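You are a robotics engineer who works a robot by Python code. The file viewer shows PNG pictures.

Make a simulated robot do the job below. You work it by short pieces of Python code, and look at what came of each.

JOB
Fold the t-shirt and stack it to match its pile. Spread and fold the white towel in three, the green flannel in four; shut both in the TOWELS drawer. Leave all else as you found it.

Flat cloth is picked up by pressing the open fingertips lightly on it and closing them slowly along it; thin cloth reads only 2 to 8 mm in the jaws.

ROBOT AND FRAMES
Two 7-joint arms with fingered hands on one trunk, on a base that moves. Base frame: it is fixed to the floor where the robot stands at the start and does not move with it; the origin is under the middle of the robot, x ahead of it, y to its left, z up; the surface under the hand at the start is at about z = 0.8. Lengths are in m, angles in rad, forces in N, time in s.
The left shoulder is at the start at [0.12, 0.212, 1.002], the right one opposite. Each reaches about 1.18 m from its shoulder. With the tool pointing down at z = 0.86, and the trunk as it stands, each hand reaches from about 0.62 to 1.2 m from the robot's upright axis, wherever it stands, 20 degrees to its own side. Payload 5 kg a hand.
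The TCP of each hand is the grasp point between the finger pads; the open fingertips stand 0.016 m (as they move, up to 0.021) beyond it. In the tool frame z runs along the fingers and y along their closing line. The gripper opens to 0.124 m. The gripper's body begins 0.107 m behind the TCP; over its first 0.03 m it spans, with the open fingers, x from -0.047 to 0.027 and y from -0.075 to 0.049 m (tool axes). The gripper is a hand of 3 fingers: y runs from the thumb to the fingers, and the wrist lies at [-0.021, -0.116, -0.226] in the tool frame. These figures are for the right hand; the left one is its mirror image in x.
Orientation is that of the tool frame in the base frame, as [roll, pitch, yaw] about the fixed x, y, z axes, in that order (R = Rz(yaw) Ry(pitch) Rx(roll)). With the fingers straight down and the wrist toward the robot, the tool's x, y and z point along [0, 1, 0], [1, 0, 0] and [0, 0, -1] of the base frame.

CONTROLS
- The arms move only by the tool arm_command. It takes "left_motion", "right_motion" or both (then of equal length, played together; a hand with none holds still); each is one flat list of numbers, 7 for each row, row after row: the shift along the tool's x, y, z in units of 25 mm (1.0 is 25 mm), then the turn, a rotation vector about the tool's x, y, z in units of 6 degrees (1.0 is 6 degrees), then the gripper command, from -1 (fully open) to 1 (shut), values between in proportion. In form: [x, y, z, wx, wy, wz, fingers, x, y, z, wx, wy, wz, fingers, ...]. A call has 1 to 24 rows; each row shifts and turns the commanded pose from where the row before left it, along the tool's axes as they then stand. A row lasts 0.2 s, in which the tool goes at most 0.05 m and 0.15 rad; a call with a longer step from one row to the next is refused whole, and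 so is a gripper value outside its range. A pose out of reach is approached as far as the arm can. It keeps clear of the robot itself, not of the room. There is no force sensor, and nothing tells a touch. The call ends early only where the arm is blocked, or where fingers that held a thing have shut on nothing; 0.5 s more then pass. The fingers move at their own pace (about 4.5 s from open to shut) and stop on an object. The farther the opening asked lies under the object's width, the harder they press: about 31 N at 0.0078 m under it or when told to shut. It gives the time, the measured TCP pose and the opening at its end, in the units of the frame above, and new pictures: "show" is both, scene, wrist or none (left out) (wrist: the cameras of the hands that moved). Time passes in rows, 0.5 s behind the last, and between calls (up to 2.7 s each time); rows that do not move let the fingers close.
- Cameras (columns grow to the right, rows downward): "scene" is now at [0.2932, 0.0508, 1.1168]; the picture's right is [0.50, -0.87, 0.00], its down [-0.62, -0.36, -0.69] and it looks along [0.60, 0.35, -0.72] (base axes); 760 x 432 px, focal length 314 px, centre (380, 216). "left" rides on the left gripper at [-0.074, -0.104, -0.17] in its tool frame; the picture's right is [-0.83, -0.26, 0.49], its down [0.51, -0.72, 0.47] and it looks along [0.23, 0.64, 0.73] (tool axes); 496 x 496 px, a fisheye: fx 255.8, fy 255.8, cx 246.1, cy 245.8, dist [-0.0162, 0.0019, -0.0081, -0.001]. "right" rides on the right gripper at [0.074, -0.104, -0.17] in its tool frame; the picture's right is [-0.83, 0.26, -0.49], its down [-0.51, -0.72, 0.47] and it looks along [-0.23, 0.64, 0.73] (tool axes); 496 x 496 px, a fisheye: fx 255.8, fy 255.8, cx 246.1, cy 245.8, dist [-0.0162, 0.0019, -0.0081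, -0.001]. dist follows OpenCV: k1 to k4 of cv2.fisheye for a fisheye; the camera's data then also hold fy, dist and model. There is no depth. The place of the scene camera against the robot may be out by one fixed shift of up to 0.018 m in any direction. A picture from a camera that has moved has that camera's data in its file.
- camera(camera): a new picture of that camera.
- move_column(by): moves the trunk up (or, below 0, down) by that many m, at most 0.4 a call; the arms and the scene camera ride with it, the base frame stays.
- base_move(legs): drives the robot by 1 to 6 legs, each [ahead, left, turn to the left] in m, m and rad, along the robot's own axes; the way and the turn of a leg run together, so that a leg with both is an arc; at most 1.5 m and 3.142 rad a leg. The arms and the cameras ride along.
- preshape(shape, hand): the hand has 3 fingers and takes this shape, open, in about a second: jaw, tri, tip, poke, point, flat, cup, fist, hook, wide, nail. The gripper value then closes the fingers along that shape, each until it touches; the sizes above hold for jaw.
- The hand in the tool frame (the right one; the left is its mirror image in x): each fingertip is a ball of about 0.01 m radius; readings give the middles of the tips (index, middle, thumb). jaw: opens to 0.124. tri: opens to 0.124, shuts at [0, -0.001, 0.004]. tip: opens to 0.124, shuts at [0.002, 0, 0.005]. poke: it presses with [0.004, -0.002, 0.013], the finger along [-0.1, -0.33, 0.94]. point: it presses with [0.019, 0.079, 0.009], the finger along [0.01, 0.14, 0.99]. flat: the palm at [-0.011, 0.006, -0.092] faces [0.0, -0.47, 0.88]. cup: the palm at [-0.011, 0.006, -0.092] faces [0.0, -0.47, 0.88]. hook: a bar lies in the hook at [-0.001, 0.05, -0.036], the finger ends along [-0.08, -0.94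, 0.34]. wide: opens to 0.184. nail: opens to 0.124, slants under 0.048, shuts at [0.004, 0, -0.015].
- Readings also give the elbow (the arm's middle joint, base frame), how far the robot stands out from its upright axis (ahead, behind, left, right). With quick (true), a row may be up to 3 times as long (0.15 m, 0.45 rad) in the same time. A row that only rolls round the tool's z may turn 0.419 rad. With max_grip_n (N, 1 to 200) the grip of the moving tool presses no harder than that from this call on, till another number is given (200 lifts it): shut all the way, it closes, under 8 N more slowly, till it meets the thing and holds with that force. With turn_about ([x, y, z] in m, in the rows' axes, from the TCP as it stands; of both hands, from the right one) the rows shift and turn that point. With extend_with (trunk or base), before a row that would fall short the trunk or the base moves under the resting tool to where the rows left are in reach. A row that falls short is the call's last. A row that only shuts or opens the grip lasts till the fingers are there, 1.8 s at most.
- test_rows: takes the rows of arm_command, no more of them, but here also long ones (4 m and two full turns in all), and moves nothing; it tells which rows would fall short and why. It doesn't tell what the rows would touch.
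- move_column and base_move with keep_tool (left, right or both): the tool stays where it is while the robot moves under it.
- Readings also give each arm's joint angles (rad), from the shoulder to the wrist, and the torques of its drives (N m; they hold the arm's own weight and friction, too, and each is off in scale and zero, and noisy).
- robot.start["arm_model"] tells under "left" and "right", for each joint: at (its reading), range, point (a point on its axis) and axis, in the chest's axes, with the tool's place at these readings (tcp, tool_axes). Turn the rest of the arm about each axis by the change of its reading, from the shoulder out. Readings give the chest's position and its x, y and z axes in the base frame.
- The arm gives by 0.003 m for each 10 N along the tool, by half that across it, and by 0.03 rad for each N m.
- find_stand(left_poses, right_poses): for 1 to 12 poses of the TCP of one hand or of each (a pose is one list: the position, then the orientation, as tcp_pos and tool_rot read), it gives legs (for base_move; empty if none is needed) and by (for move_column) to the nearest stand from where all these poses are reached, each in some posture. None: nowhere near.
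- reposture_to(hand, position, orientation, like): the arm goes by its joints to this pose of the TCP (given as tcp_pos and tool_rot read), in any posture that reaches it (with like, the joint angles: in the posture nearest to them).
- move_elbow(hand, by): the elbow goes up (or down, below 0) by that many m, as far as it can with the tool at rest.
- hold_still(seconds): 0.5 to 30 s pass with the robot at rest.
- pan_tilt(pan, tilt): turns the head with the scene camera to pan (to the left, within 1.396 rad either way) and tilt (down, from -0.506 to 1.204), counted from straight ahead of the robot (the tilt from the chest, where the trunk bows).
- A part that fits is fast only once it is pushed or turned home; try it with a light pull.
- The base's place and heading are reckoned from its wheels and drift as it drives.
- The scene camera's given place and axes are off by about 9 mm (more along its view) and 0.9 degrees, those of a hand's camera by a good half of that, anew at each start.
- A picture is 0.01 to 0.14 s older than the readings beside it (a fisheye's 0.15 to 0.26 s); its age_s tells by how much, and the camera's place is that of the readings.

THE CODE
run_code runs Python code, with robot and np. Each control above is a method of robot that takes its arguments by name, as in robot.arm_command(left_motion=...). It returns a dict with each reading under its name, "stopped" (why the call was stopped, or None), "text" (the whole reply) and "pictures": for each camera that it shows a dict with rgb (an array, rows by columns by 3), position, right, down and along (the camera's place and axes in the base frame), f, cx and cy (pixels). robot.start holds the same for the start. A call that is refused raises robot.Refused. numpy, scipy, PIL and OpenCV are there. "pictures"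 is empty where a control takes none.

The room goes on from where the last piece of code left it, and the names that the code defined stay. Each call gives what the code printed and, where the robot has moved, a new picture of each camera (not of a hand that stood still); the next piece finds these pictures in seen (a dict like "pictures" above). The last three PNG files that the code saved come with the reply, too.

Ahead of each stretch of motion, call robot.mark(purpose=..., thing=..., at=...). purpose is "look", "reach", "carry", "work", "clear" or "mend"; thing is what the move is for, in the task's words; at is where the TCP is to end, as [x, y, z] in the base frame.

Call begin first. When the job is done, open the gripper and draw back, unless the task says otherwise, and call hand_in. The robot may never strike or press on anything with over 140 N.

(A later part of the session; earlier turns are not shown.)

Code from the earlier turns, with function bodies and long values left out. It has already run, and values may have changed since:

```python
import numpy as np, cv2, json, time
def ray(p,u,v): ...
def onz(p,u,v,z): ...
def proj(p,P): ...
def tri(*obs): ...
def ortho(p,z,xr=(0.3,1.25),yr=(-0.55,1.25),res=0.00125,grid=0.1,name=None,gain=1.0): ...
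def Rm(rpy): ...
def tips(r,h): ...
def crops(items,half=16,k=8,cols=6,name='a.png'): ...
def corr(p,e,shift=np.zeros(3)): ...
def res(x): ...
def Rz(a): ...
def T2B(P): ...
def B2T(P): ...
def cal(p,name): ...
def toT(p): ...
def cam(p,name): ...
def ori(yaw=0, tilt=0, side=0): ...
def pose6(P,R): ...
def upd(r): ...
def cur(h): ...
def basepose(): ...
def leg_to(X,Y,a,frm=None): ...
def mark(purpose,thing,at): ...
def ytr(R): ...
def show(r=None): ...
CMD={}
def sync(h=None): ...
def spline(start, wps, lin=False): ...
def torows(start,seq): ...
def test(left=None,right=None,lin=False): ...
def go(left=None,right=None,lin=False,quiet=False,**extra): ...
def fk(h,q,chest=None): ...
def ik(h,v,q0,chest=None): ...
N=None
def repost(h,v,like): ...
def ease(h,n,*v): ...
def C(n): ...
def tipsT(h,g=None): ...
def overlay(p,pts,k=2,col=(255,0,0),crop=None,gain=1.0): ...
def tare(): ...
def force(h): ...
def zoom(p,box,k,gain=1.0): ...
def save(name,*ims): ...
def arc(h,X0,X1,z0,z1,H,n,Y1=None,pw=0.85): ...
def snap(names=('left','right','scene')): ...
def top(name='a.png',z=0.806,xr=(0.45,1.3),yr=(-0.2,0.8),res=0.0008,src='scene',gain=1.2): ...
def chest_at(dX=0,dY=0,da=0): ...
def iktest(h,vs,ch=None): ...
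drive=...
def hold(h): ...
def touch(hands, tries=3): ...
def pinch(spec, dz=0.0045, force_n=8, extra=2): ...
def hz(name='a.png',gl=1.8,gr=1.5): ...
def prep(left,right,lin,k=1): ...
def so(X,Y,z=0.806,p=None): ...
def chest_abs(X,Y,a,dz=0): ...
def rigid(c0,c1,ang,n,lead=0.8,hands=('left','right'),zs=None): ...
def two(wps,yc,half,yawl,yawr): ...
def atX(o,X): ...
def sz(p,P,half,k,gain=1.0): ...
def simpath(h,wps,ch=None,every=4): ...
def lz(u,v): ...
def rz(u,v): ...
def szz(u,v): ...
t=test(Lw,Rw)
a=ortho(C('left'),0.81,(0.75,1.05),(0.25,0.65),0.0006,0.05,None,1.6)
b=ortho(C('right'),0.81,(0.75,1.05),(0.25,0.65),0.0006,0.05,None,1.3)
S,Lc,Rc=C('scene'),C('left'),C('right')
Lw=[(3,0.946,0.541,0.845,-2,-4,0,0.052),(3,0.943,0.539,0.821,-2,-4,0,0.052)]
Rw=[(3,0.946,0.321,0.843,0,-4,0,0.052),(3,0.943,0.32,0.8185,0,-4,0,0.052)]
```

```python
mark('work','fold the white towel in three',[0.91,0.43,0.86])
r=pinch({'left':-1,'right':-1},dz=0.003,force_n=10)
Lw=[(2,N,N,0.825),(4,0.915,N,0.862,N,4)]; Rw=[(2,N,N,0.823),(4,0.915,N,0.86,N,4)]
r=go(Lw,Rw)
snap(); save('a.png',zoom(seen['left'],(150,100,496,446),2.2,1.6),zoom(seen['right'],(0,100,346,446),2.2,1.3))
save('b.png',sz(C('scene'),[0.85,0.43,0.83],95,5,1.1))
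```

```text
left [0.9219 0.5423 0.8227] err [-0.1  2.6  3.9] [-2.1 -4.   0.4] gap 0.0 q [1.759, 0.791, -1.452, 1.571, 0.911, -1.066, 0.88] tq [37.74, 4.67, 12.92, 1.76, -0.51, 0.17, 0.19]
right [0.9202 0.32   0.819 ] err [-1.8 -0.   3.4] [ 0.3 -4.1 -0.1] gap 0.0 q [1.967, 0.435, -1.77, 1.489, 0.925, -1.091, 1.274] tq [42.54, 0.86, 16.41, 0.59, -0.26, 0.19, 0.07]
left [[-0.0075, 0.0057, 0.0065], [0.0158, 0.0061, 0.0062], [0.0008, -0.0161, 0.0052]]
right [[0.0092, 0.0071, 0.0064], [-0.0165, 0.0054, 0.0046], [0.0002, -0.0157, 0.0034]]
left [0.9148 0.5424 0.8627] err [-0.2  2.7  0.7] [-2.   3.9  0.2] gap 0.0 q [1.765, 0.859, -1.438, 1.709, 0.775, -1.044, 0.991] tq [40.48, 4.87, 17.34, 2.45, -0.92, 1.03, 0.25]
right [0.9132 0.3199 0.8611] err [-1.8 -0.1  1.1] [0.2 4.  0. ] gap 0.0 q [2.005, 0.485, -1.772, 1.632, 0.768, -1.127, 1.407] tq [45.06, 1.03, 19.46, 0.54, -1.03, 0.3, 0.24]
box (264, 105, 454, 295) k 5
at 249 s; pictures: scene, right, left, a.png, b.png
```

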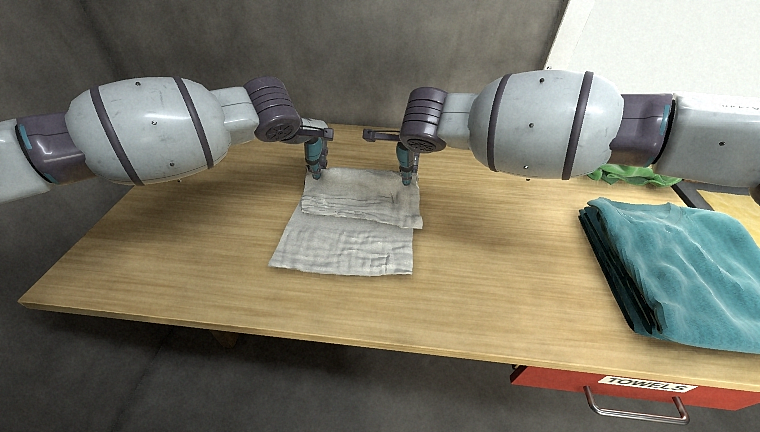

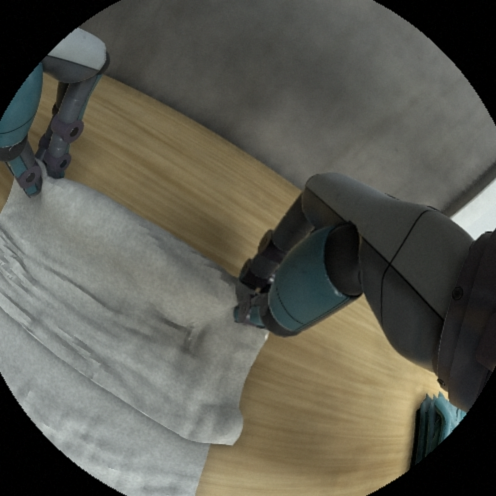

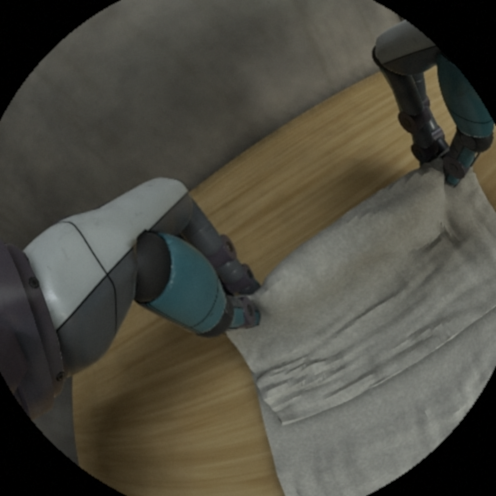

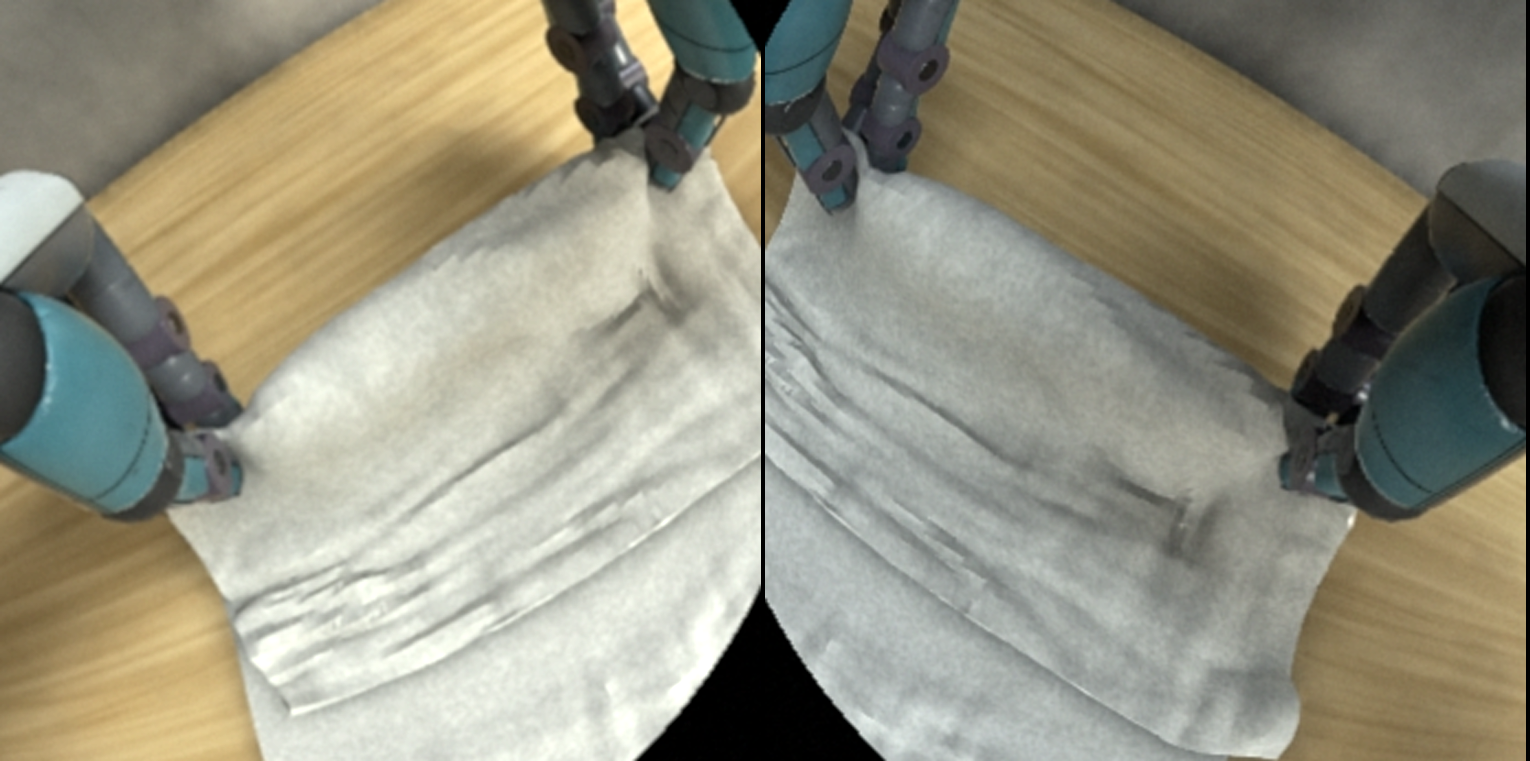

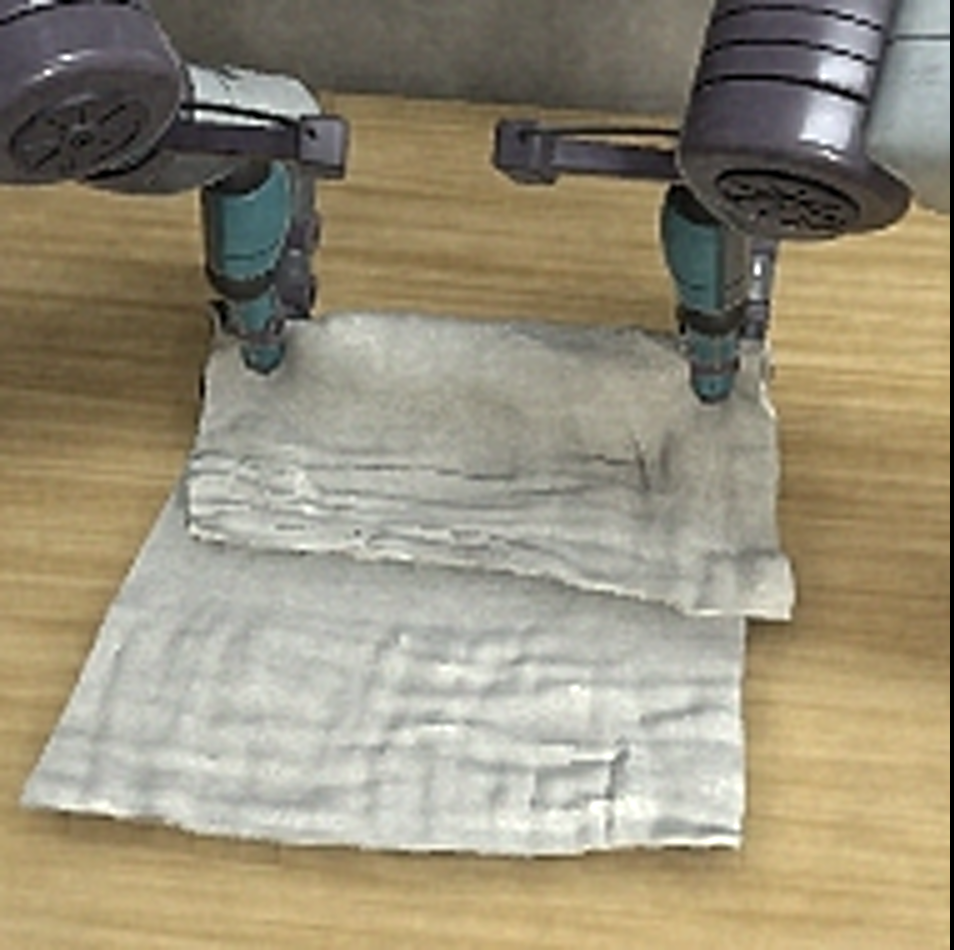

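```python
mark('work','fold the white towel in three',[0.69,0.44,0.865])
Lw=[(4,0.865,0.542,0.932,-2,12,0),(3,0.815,0.545,0.968,-3,22,0),(3,0.77,0.547,0.95,-4,32,0),(4,0.722,0.55,0.90,-6,43,0),(4,0.688,0.551,0.865,-8,50,0)]
Rw=[(4,0.865,0.322,0.932,0,12,0),(3,0.817,0.325,0.972,1,22,0),(3,0.773,0.327,0.953,2,32,0),(4,0.727,0.33,0.90,3,43,0),(4,0.694,0.332,0.864,4,50,0)]
t=test(Lw+[(4,0.665,0.551,0.835,-8,55,0)],Rw+[(4,0.67,0.332,0.835,4,55,0)])
simpath('left',Lw+[(4,0.665,0.551,0.835,-8,55,0)]); simpath('right',Rw+[(4,0.67,0.332,0.835,4,55,0)])
print(robot.start['arm_model']['left']['range'])
```

```text
left max step [0.023 0.062] 22
right max step [0.023 0.062] 22
every row is in reach
left fingertips at the last pose, as now bent (base frame): [[0.616, 0.605, 0.837], [0.616, 0.63, 0.837], [0.604, 0.615, 0.82]]
right fingertips at the last pose, as now bent (base frame): [[0.641, 0.404, 0.838], [0.644, 0.381, 0.838], [0.628, 0.393, 0.821]]
l [ 0.86  0.54  0.93 -2.   12.    0.  ] [ 1.78  0.98 -1.4   1.96  0.64 -1.1   1.12] 0.0 elb [0.43 0.91 1.14]
l [ 0.8   0.55  0.97 -3.32 25.4   0.  ] [ 1.69  1.13 -1.37  2.23  0.32 -1.08  1.32] 0.0 elb [0.36 0.95 1.14]
l [ 0.74  0.55  0.93 -4.95 37.94  0.  ] [ 1.47  1.22 -1.41  2.35 -0.21 -1.04  1.59] 0.0 elb [0.31 0.97 1.11]
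l [ 0.7   0.55  0.88 -7.25 46.84  0.  ] [ 1.29  1.25 -1.47  2.35 -0.67 -1.04  1.83] 0.0 elb [0.28 0.98 1.09]
l [ 0.68  0.55  0.85 -8.   52.73  0.  ] [ 1.18  1.24 -1.52  2.31 -0.96 -1.1   1.97] 0.0 elb [0.26 0.98 1.07]
l [ 0.66  0.55  0.84 -8.   55.    0.  ] [ 1.15  1.23 -1.54  2.28 -1.06 -1.14  2.02] 0.0 elb [0.26 0.97 1.06]
r [ 0.86  0.32  0.93  0.   12.    0.  ] [ 2.07  0.56 -1.76  1.88  0.64 -1.27  1.55] 0.0 elb [ 0.56 -0.11  1.21]
r [ 0.8   0.33  0.97  1.34 25.4   0.  ] [ 2.07  0.6  -1.79  2.14  0.34 -1.44  1.71] 0.0 elb [ 0.55 -0.13  1.21]
r [ 0.75  0.33  0.93  2.52 37.94  0.  ] [ 1.96  0.59 -1.92  2.26 -0.07 -1.61  1.85] 0.0 elb [ 0.55 -0.13  1.16]
r [ 0.71  0.33  0.88  3.62 46.84  0.  ] [ 1.85  0.55 -2.06  2.26 -0.38 -1.74  1.92] 0.0 elb [ 0.55 -0.11  1.11]
r [ 0.68  0.33  0.85  4.   52.73  0.  ] [ 1.78  0.51 -2.15  2.22 -0.58 -1.83  1.95] 0.0 elb [ 0.55 -0.1   1.07]
r [ 0.67  0.33  0.84  4.   55.    0.  ] [ 1.74  0.49 -2.19  2.2  -0.65 -1.87  1.96] 0.0 elb [ 0.55 -0.09  1.06]
[[-1.15192, 2.96706], [-0.40143, 2.56563], [-2.56563, 2.56563], [0.03491, 2.51327], [-2.86234, 2.86234], [-2.00713, 2.00713], [-3.00197, 3.00197]]
at 249 s; pictures: scene
```

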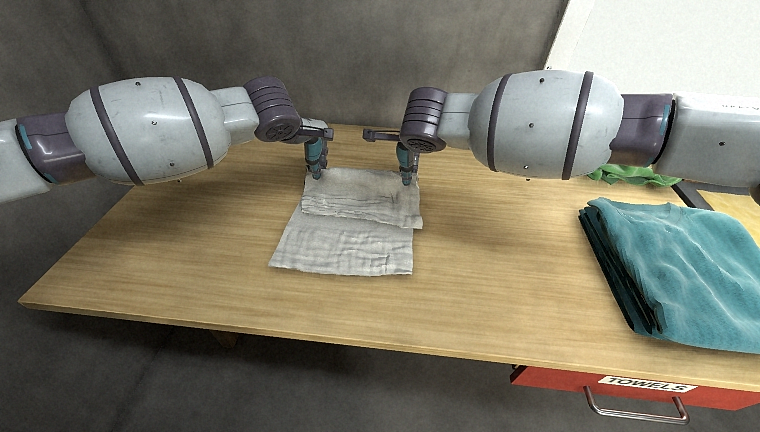

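```python
r=go(Lw[:2],Rw[:2])
snap(); save('a.png',zoom(seen['left'],(150,100,496,496),2.2,1.6),zoom(seen['right'],(0,100,346,496),2.2,1.3))
save('b.png',sz(C('scene'),[0.8,0.43,0.87],105,5,1.1))
```

```text
left [0.8145 0.5472 0.9677] err [-0.5  2.2 -0.3] [-3.2 22.   0.1] gap 0.0 q [1.742, 1.108, -1.384, 2.176, 0.433, -1.087, 1.26] tq [30.85, 6.41, 16.1, 2.9, -1.56, 0.65, 0.3]
right [0.8152 0.3254 0.9735] err [-1.8  0.4  1.5] [ 1.  22.   0.2] gap 0.0 q [2.105, 0.599, -1.785, 2.093, 0.445, -1.395, 1.684] tq [38.44, -0.02, 18.71, 0.34, -1.64, -0.02, 0.26]
box (250, 96, 460, 306) k 5
at 252 s; pictures: scene, right, left, a.png, b.png
```

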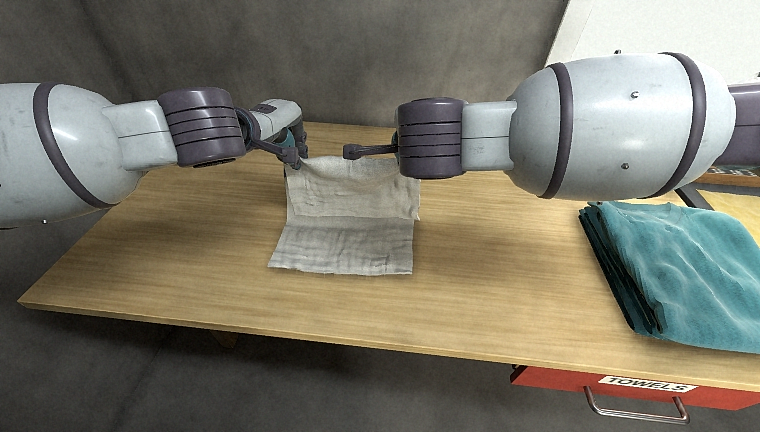

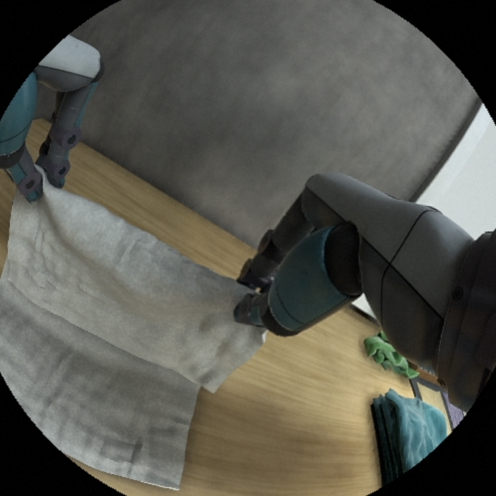

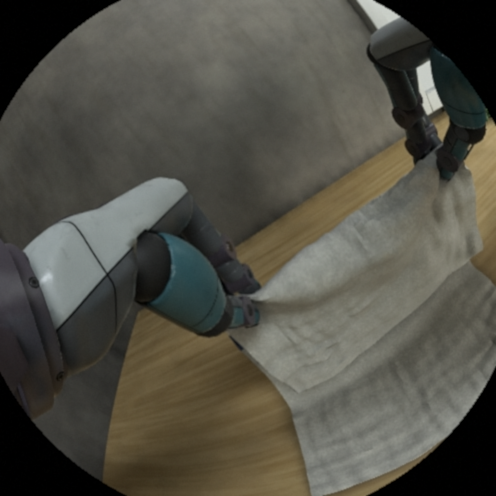

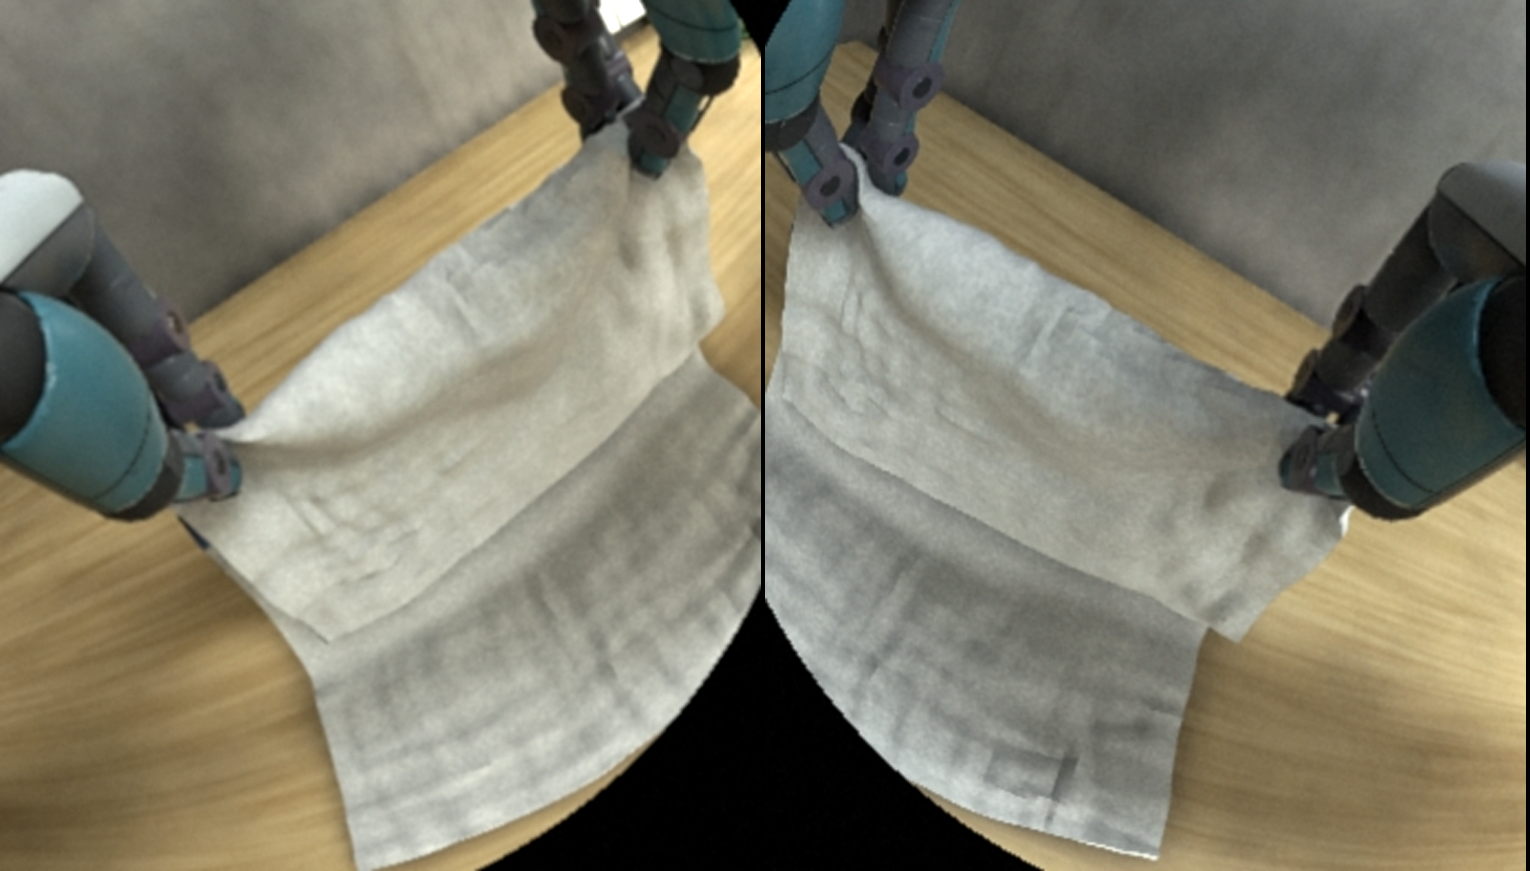

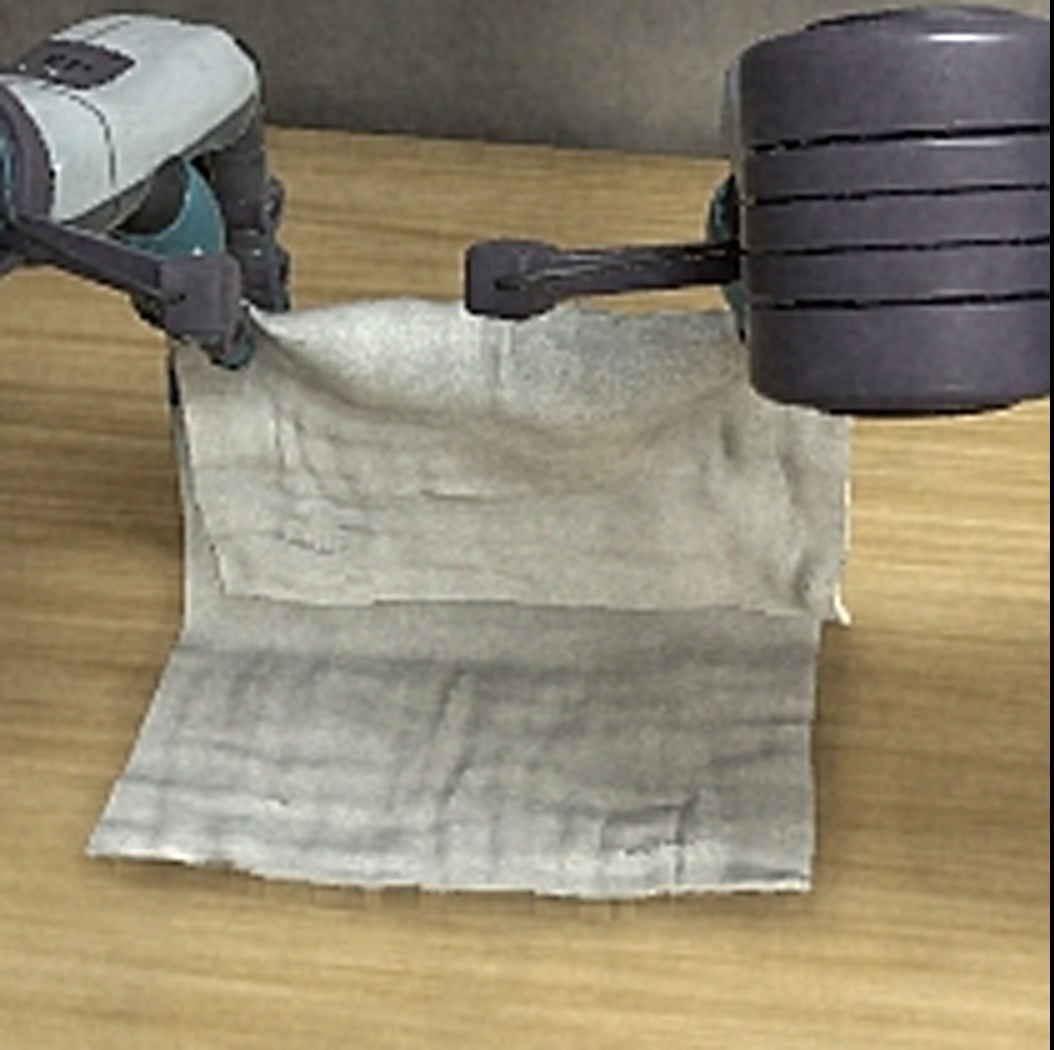

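```python
Lw=[(3,0.785,0.547,0.942,-4,31,0),(4,0.728,0.55,0.895,-6,43,0),(4,0.688,0.551,0.858,-8,50,0)]
Rw=[(3,0.787,0.327,0.945,2,31,0),(4,0.733,0.33,0.895,3,43,0),(4,0.694,0.332,0.857,4,50,0)]
t=test(Lw,Rw); assert 'short' not in t
r=go(Lw,Rw)
snap(); save('a.png',zoom(seen['left'],(150,100,496,496),2.2,1.6),zoom(seen['right'],(0,100,346,496),2.2,1.3))
save('b.png',sz(C('scene'),[0.74,0.43,0.83],105,5,1.1))
```

```text
left max step [0.02  0.057] 11
right max step [0.02  0.057] 11
every row is in reach
left fingertips at the last pose, as now bent (base frame): [[0.639, 0.608, 0.859], [0.639, 0.633, 0.859], [0.626, 0.618, 0.844]]
right fingertips at the last pose, as now bent (base frame): [[0.665, 0.406, 0.859], [0.668, 0.383, 0.859], [0.652, 0.395, 0.845]]
left [0.688 0.554 0.858] err [-0.  3.  0.] [-8.3 49.8  0.3] gap 0.0 q [1.204, 1.253, -1.473, 2.314, -0.85, -1.045, 1.918] tq [18.94, 18.37, 11.66, 9.22, -1.54, -0.63, 0.34]
right [0.6928 0.3308 0.8575] err [-1.2 -1.2  0.5] [ 4.1 49.9  0.2] gap 0.0 q [1.759, 0.552, -2.072, 2.236, -0.531, -1.758, 1.904] tq [31.45, 1.63, 14.33, 7.13, -1.95, -0.6, 0.25]
box (246, 129, 456, 339) k 5
at 256 s; pictures: scene, right, left, a.png, b.png
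```

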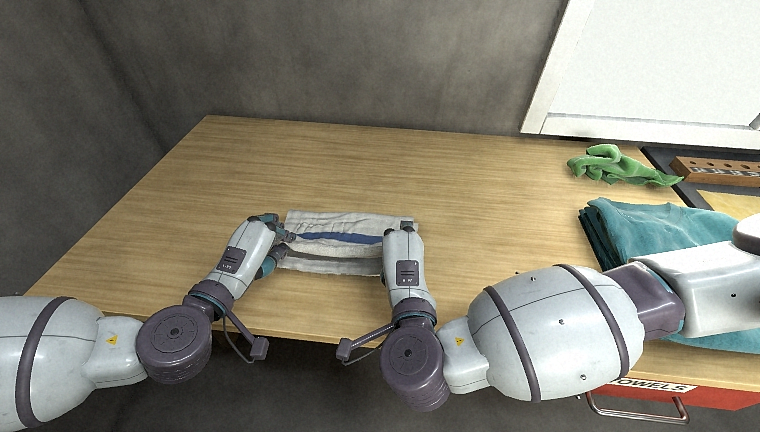

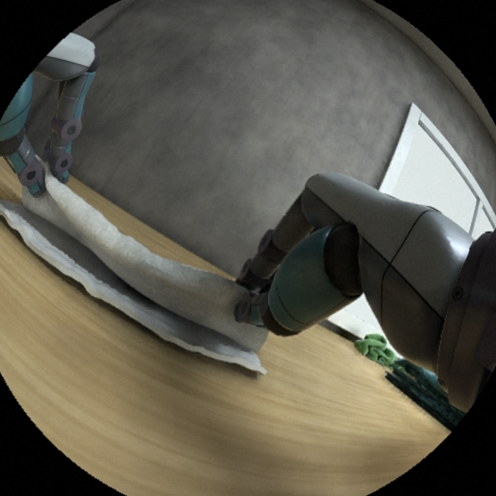

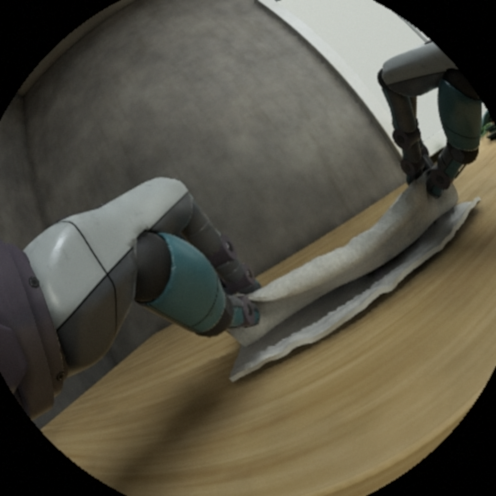

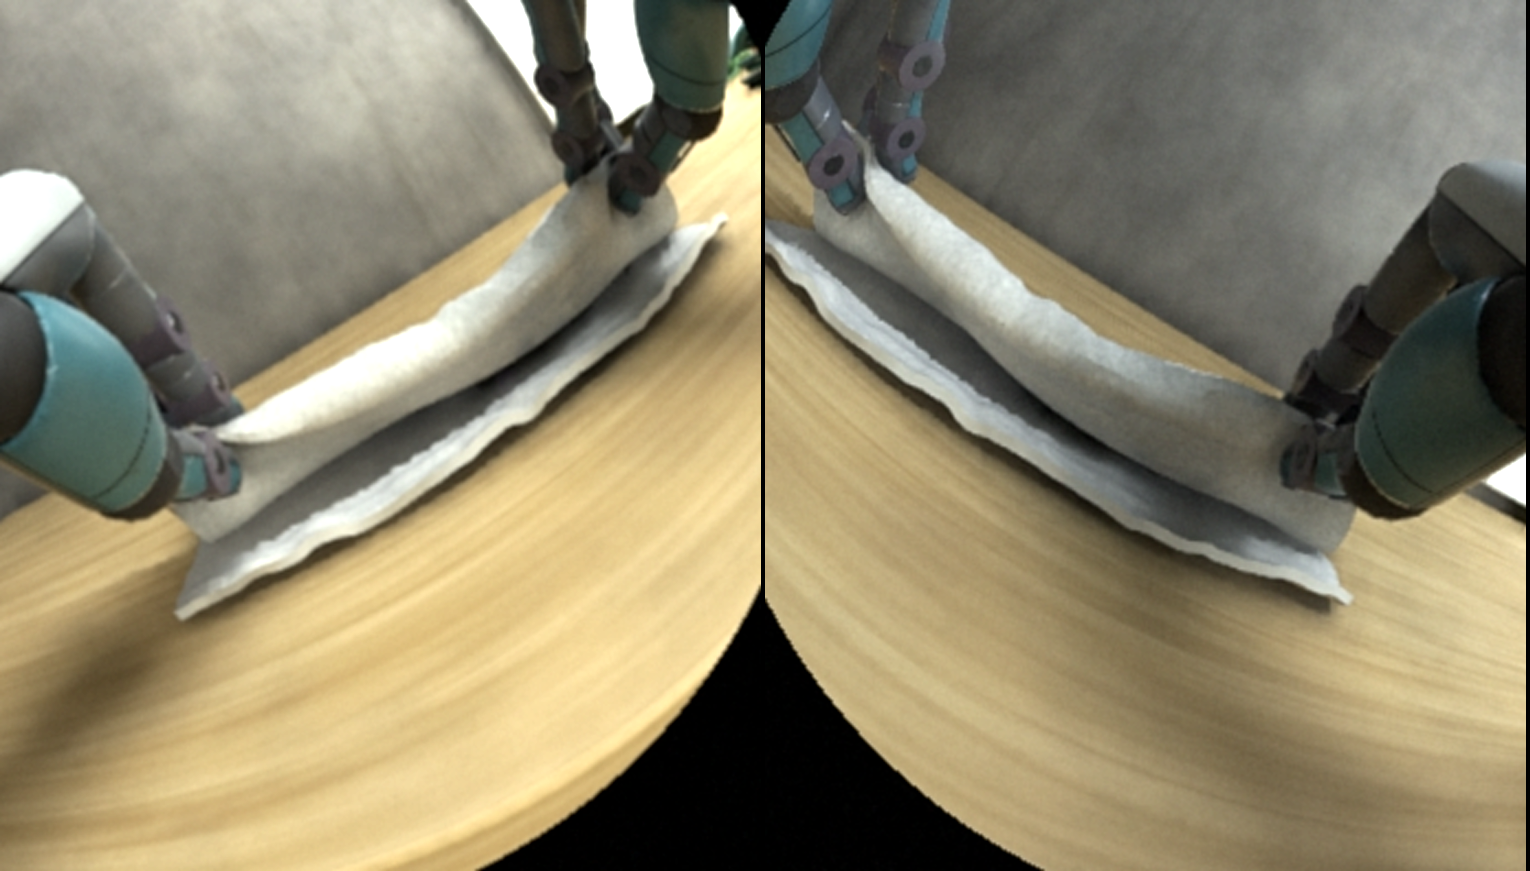

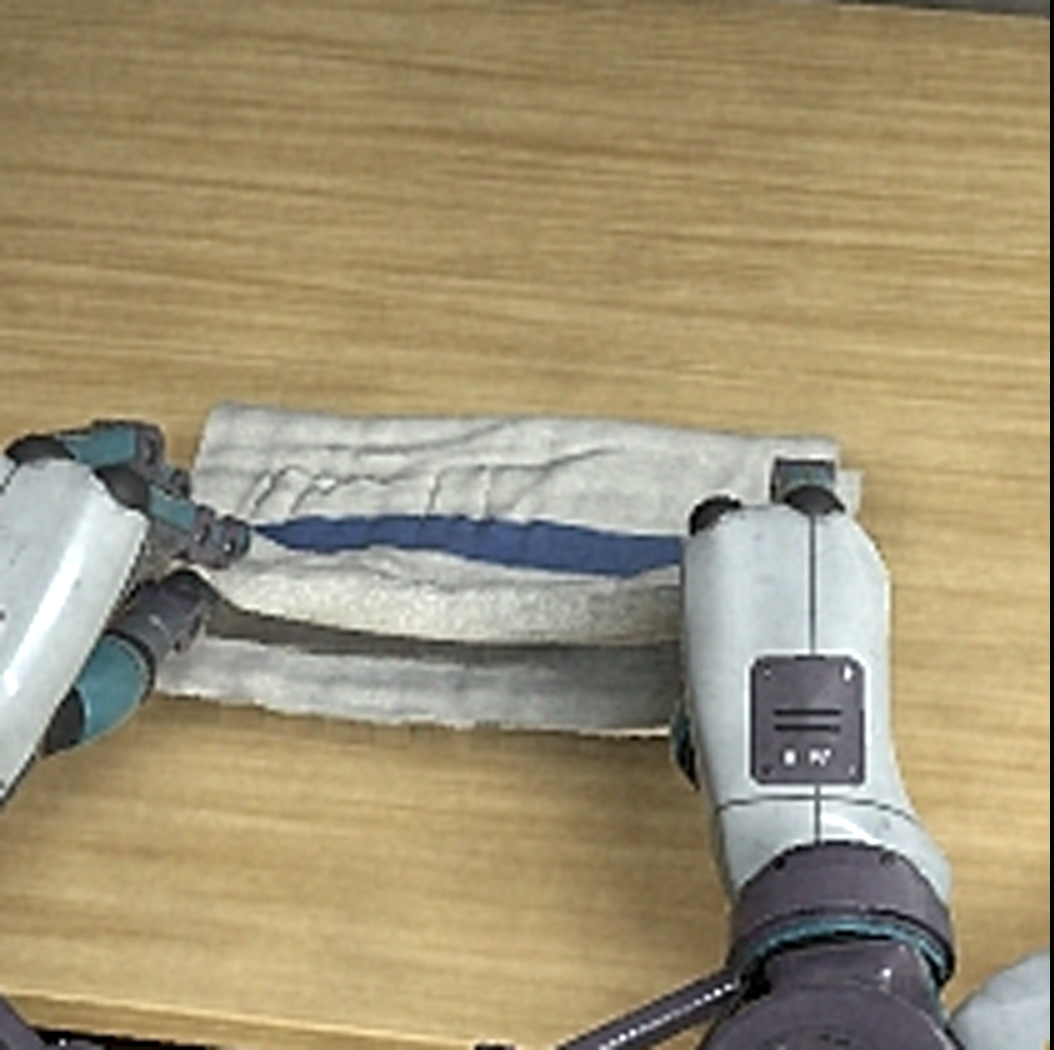

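```python
mark('work','fold the white towel in three',[0.662,0.44,0.836])
Lw=ease('left',4,0.657,0.553,0.838,-8,55,0); Rw=ease('right',4,0.665,0.331,0.836,4,55,0)
t=test(Lw,Rw); assert 'short' not in t
r=go(Lw,Rw)
mark('clear','the white towel',[0.64,0.44,0.90])
Lw=[(4,0.660,N,0.85,N,55,0,0.035),(3,0.635,N,0.86,N,52,0,0.05),(4,0.635,N,0.905,N,35,0,0.06)]
Rw=[(4,0.668,N,0.848,N,55,0,0.035),(3,0.643,N,0.858,N,52,0,0.05),(4,0.643,N,0.905,N,35,0,0.06)]
t=test(Lw,Rw); assert 'short' not in t
r=go(Lw,Rw)
snap(); save('a.png',zoom(seen['left'],(150,200,496,496),2.2,1.6),zoom(seen['right'],(0,200,346,496),2.2,1.3))
top('b.png',0.815,(0.55,0.95),(0.2,0.7),0.0006)
```

```text
left max step [0.011 0.026] 4
right max step [0.011 0.026] 4
every row is in reach
left fingertips at the last pose, as now bent (base frame): [[0.608, 0.607, 0.84], [0.609, 0.632, 0.839], [0.596, 0.617, 0.824]]
right fingertips at the last pose, as now bent (base frame): [[0.636, 0.402, 0.839], [0.639, 0.379, 0.839], [0.624, 0.392, 0.823]]
left [0.6568 0.5562 0.8383] err [-0.2  3.2  0.3] [-8.1 55.1 -0.1] gap 0.0 q [1.114, 1.248, -1.513, 2.293, -1.08, -1.131, 2.03] tq [17.17, 18.89, 9.92, 9.87, -1.63, -0.77, 0.4]
right [0.6634 0.3304 0.8366] err [-1.6 -0.6  0.6] [ 3.8 54.9  0.4] gap 0.0 q [1.597, 0.569, -2.03, 2.217, -0.757, -1.78, 1.836] tq [29.45, 3.14, 13.79, 9.12, -1.7, -0.52, 0.28]
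left max step [0.015 0.101] 11
right max step [0.016 0.101] 11
left hand would fall short: row 11 (row 11: joint 4 at its end (1 is at the shoulder); short by 0.012 m and 0.07 rad; the last pose is in reach with the trunk moved by 0.05 m; with extend_with the robot looks for a place from which the rows are in reach)
left fingertips at the last pose, as now bent (base frame): [[0.586, 0.604, 0.904], [0.587, 0.629, 0.903], [0.57, 0.615, 0.893]]
right fingertips at the last pose, as now bent (base frame): [[0.615, 0.4, 0.905], [0.617, 0.377, 0.905], [0.598, 0.389, 0.895]]
Traceback (most recent call last):
  File "code86", line 8, in <module>
    t=test(Lw,Rw); assert 'short' not in t
                          ^^^^^^^^^^^^^^^^
AssertionError
at 257 s; pictures: scene, right, left
```

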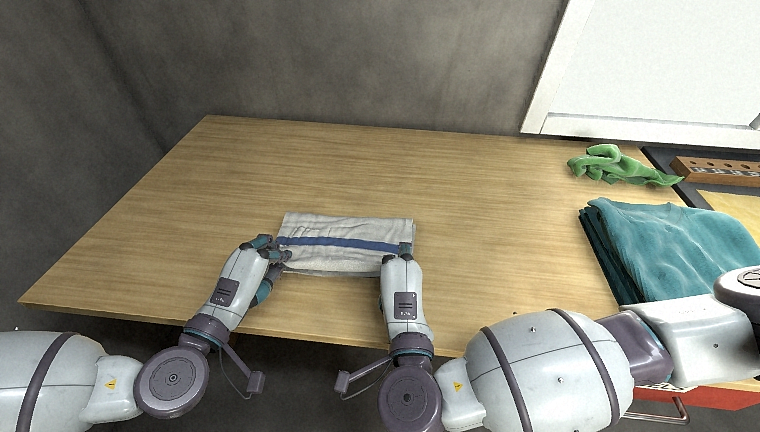

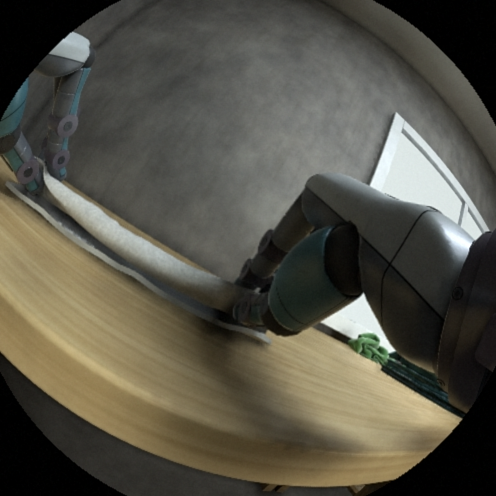

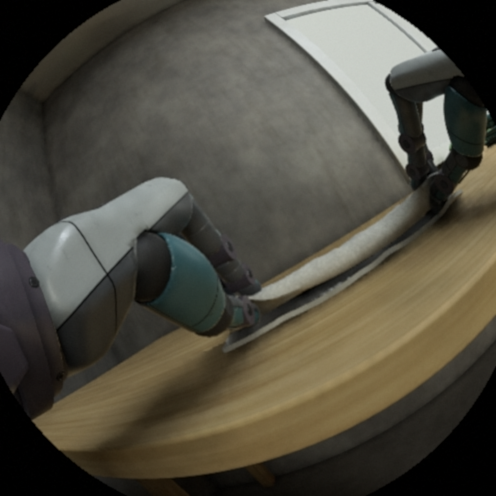

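```python
Lw=[(4,0.660,N,0.85,N,55,0,0.035),(3,0.64,N,0.858,N,50,0,0.05),(3,0.65,N,0.89,N,36,0,0.06),(4,0.70,N,0.93,N,20,0,0.06)]
Rw=[(4,0.668,N,0.848,N,55,0,0.035),(3,0.646,N,0.856,N,50,0,0.05),(3,0.655,N,0.89,N,36,0,0.06),(4,0.70,0.30,0.93,N,20,0,0.06)]
t=test(Lw,Rw); assert 'short' not in t
r=go(Lw,Rw)
snap(); save('a.png',zoom(seen['left'],(150,200,496,496),2.2,1.6),zoom(seen['right'],(0,200,346,496),2.2,1.3))
top('b.png',0.815,(0.55,0.95),(0.2,0.7),0.0006)
```

```text
left max step [0.019 0.091] 14
right max step [0.021 0.091] 14
every row is in reach
left fingertips at the last pose, as now bent (base frame): [[0.651, 0.611, 0.927], [0.651, 0.636, 0.926], [0.632, 0.621, 0.921]]
right fingertips at the last pose, as now bent (base frame): [[0.674, 0.375, 0.928], [0.677, 0.352, 0.928], [0.655, 0.363, 0.922]]
left [0.7001 0.5559 0.9306] err [0.1 2.9 0.6] [-8.2 20.   0.2] gap 0.0592 q [1.587, 1.281, -1.36, 2.403, 0.349, -1.042, 1.283] tq [22.29, 10.12, 13.57, 4.08, -1.39, 0.71, 0.38]
right [0.6989 0.299  0.9305] err [-1.1 -1.   0.5] [ 4.3 19.9 -0.2] gap 0.0578 q [1.772, 0.721, -1.564, 2.354, 0.281, -1.571, 1.539] tq [31.73, 3.12, 16.48, 4.57, -1.62, 0.13, 0.3]
at 261 s; pictures: scene, right, left, a.png, b.png
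```

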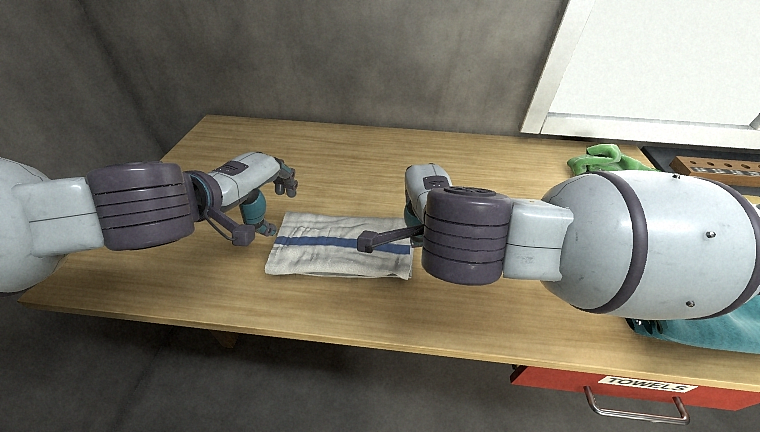

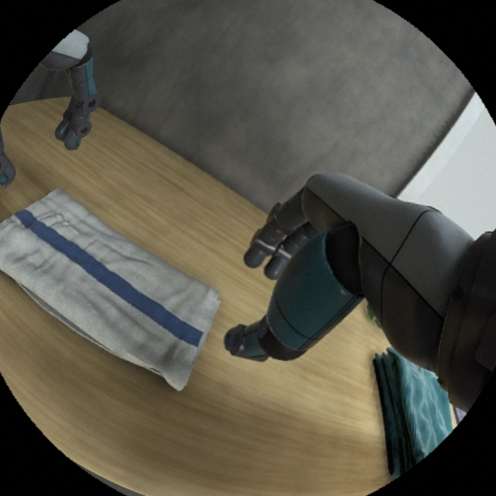

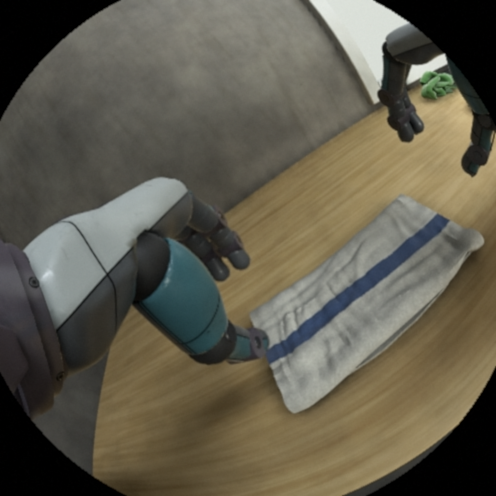

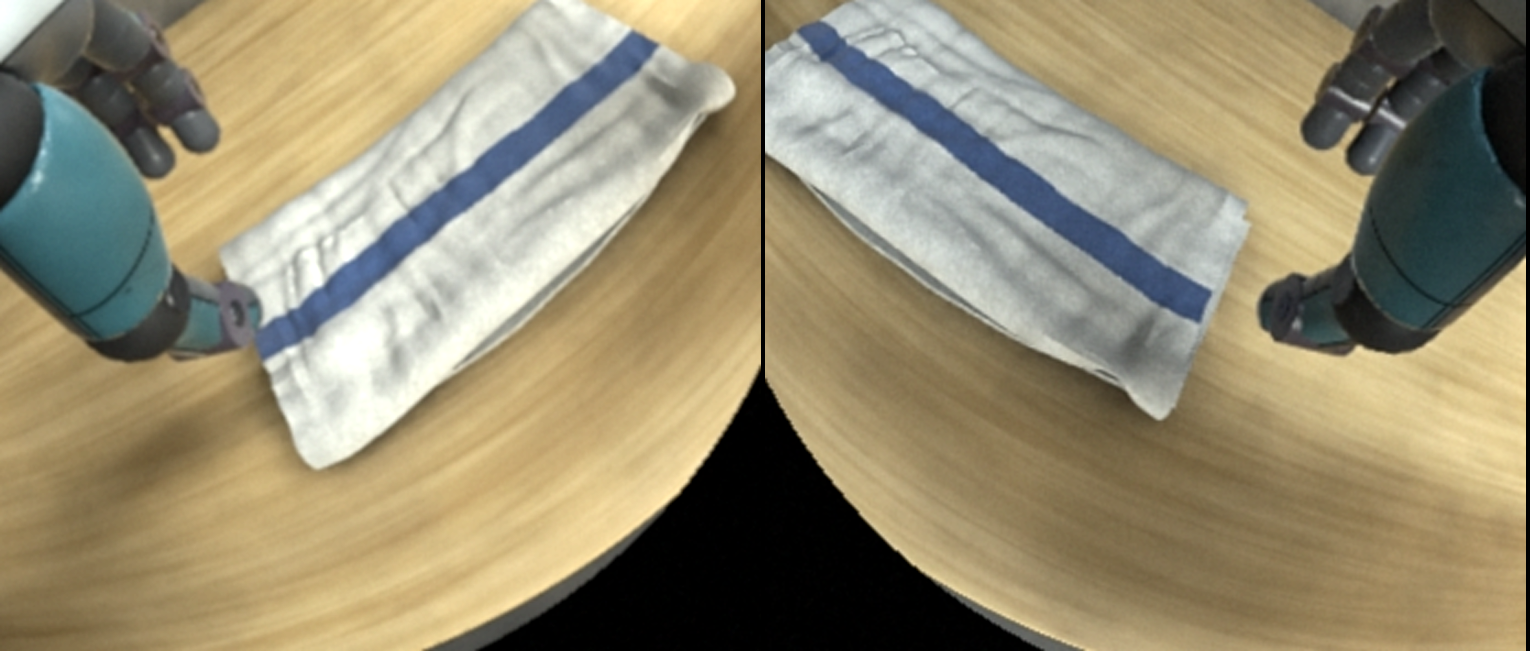

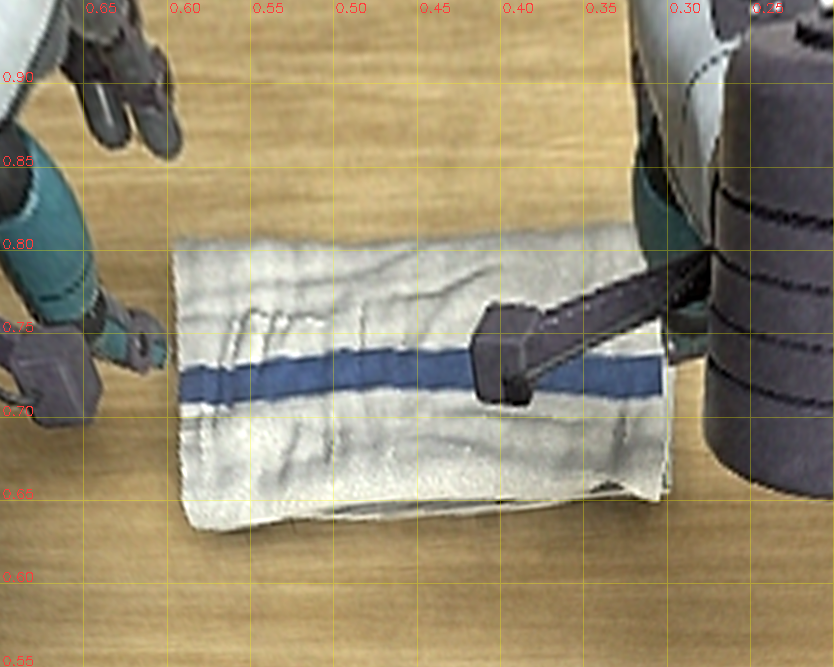

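```python
mark('reach','the green flannel',[0.72,-0.03,0.93])
r=drive(0.08,-0.02,0.0)
upd(robot.pan_tilt(pan=-0.15,tilt=0.7)); sync(); print(CMD)
Lw=ease('left',10,0.86,0.16,0.98,-20,10,0,0.06); Rw=ease('right',10,0.98,-0.30,0.99,0,10,0,0.06)
t=test(Lw,Rw)
snap(); save('a.png',sz(C('scene'),[1.1,-0.26,0.83],70,8,1.2))
```

```text
base [ 0.0823 -0.0181 -0.001 ] None
{'left': array([ 0.719 ,  0.2113,  0.9304, -7.958 , 20.0874,  0.183 ,  0.06  ]), 'right': array([ 0.718 , -0.0454,  0.9306,  4.314 , 19.9728, -0.1829,  0.06  ])}
left max step [0.02  0.034] 10
right max step [0.046 0.023] 10
every row is in reach
left fingertips at the last pose, as now bent (base frame): [[0.876, 0.223, 0.982], [0.883, 0.247, 0.982], [0.803, 0.252, 0.97]]
right fingertips at the last pose, as now bent (base frame): [[1.043, -0.191, 0.992], [1.046, -0.215, 0.992], [0.966, -0.208, 0.979]]
box (342, 109, 482, 249) k 8
at 265 s; pictures: scene, right, left, a.png
```

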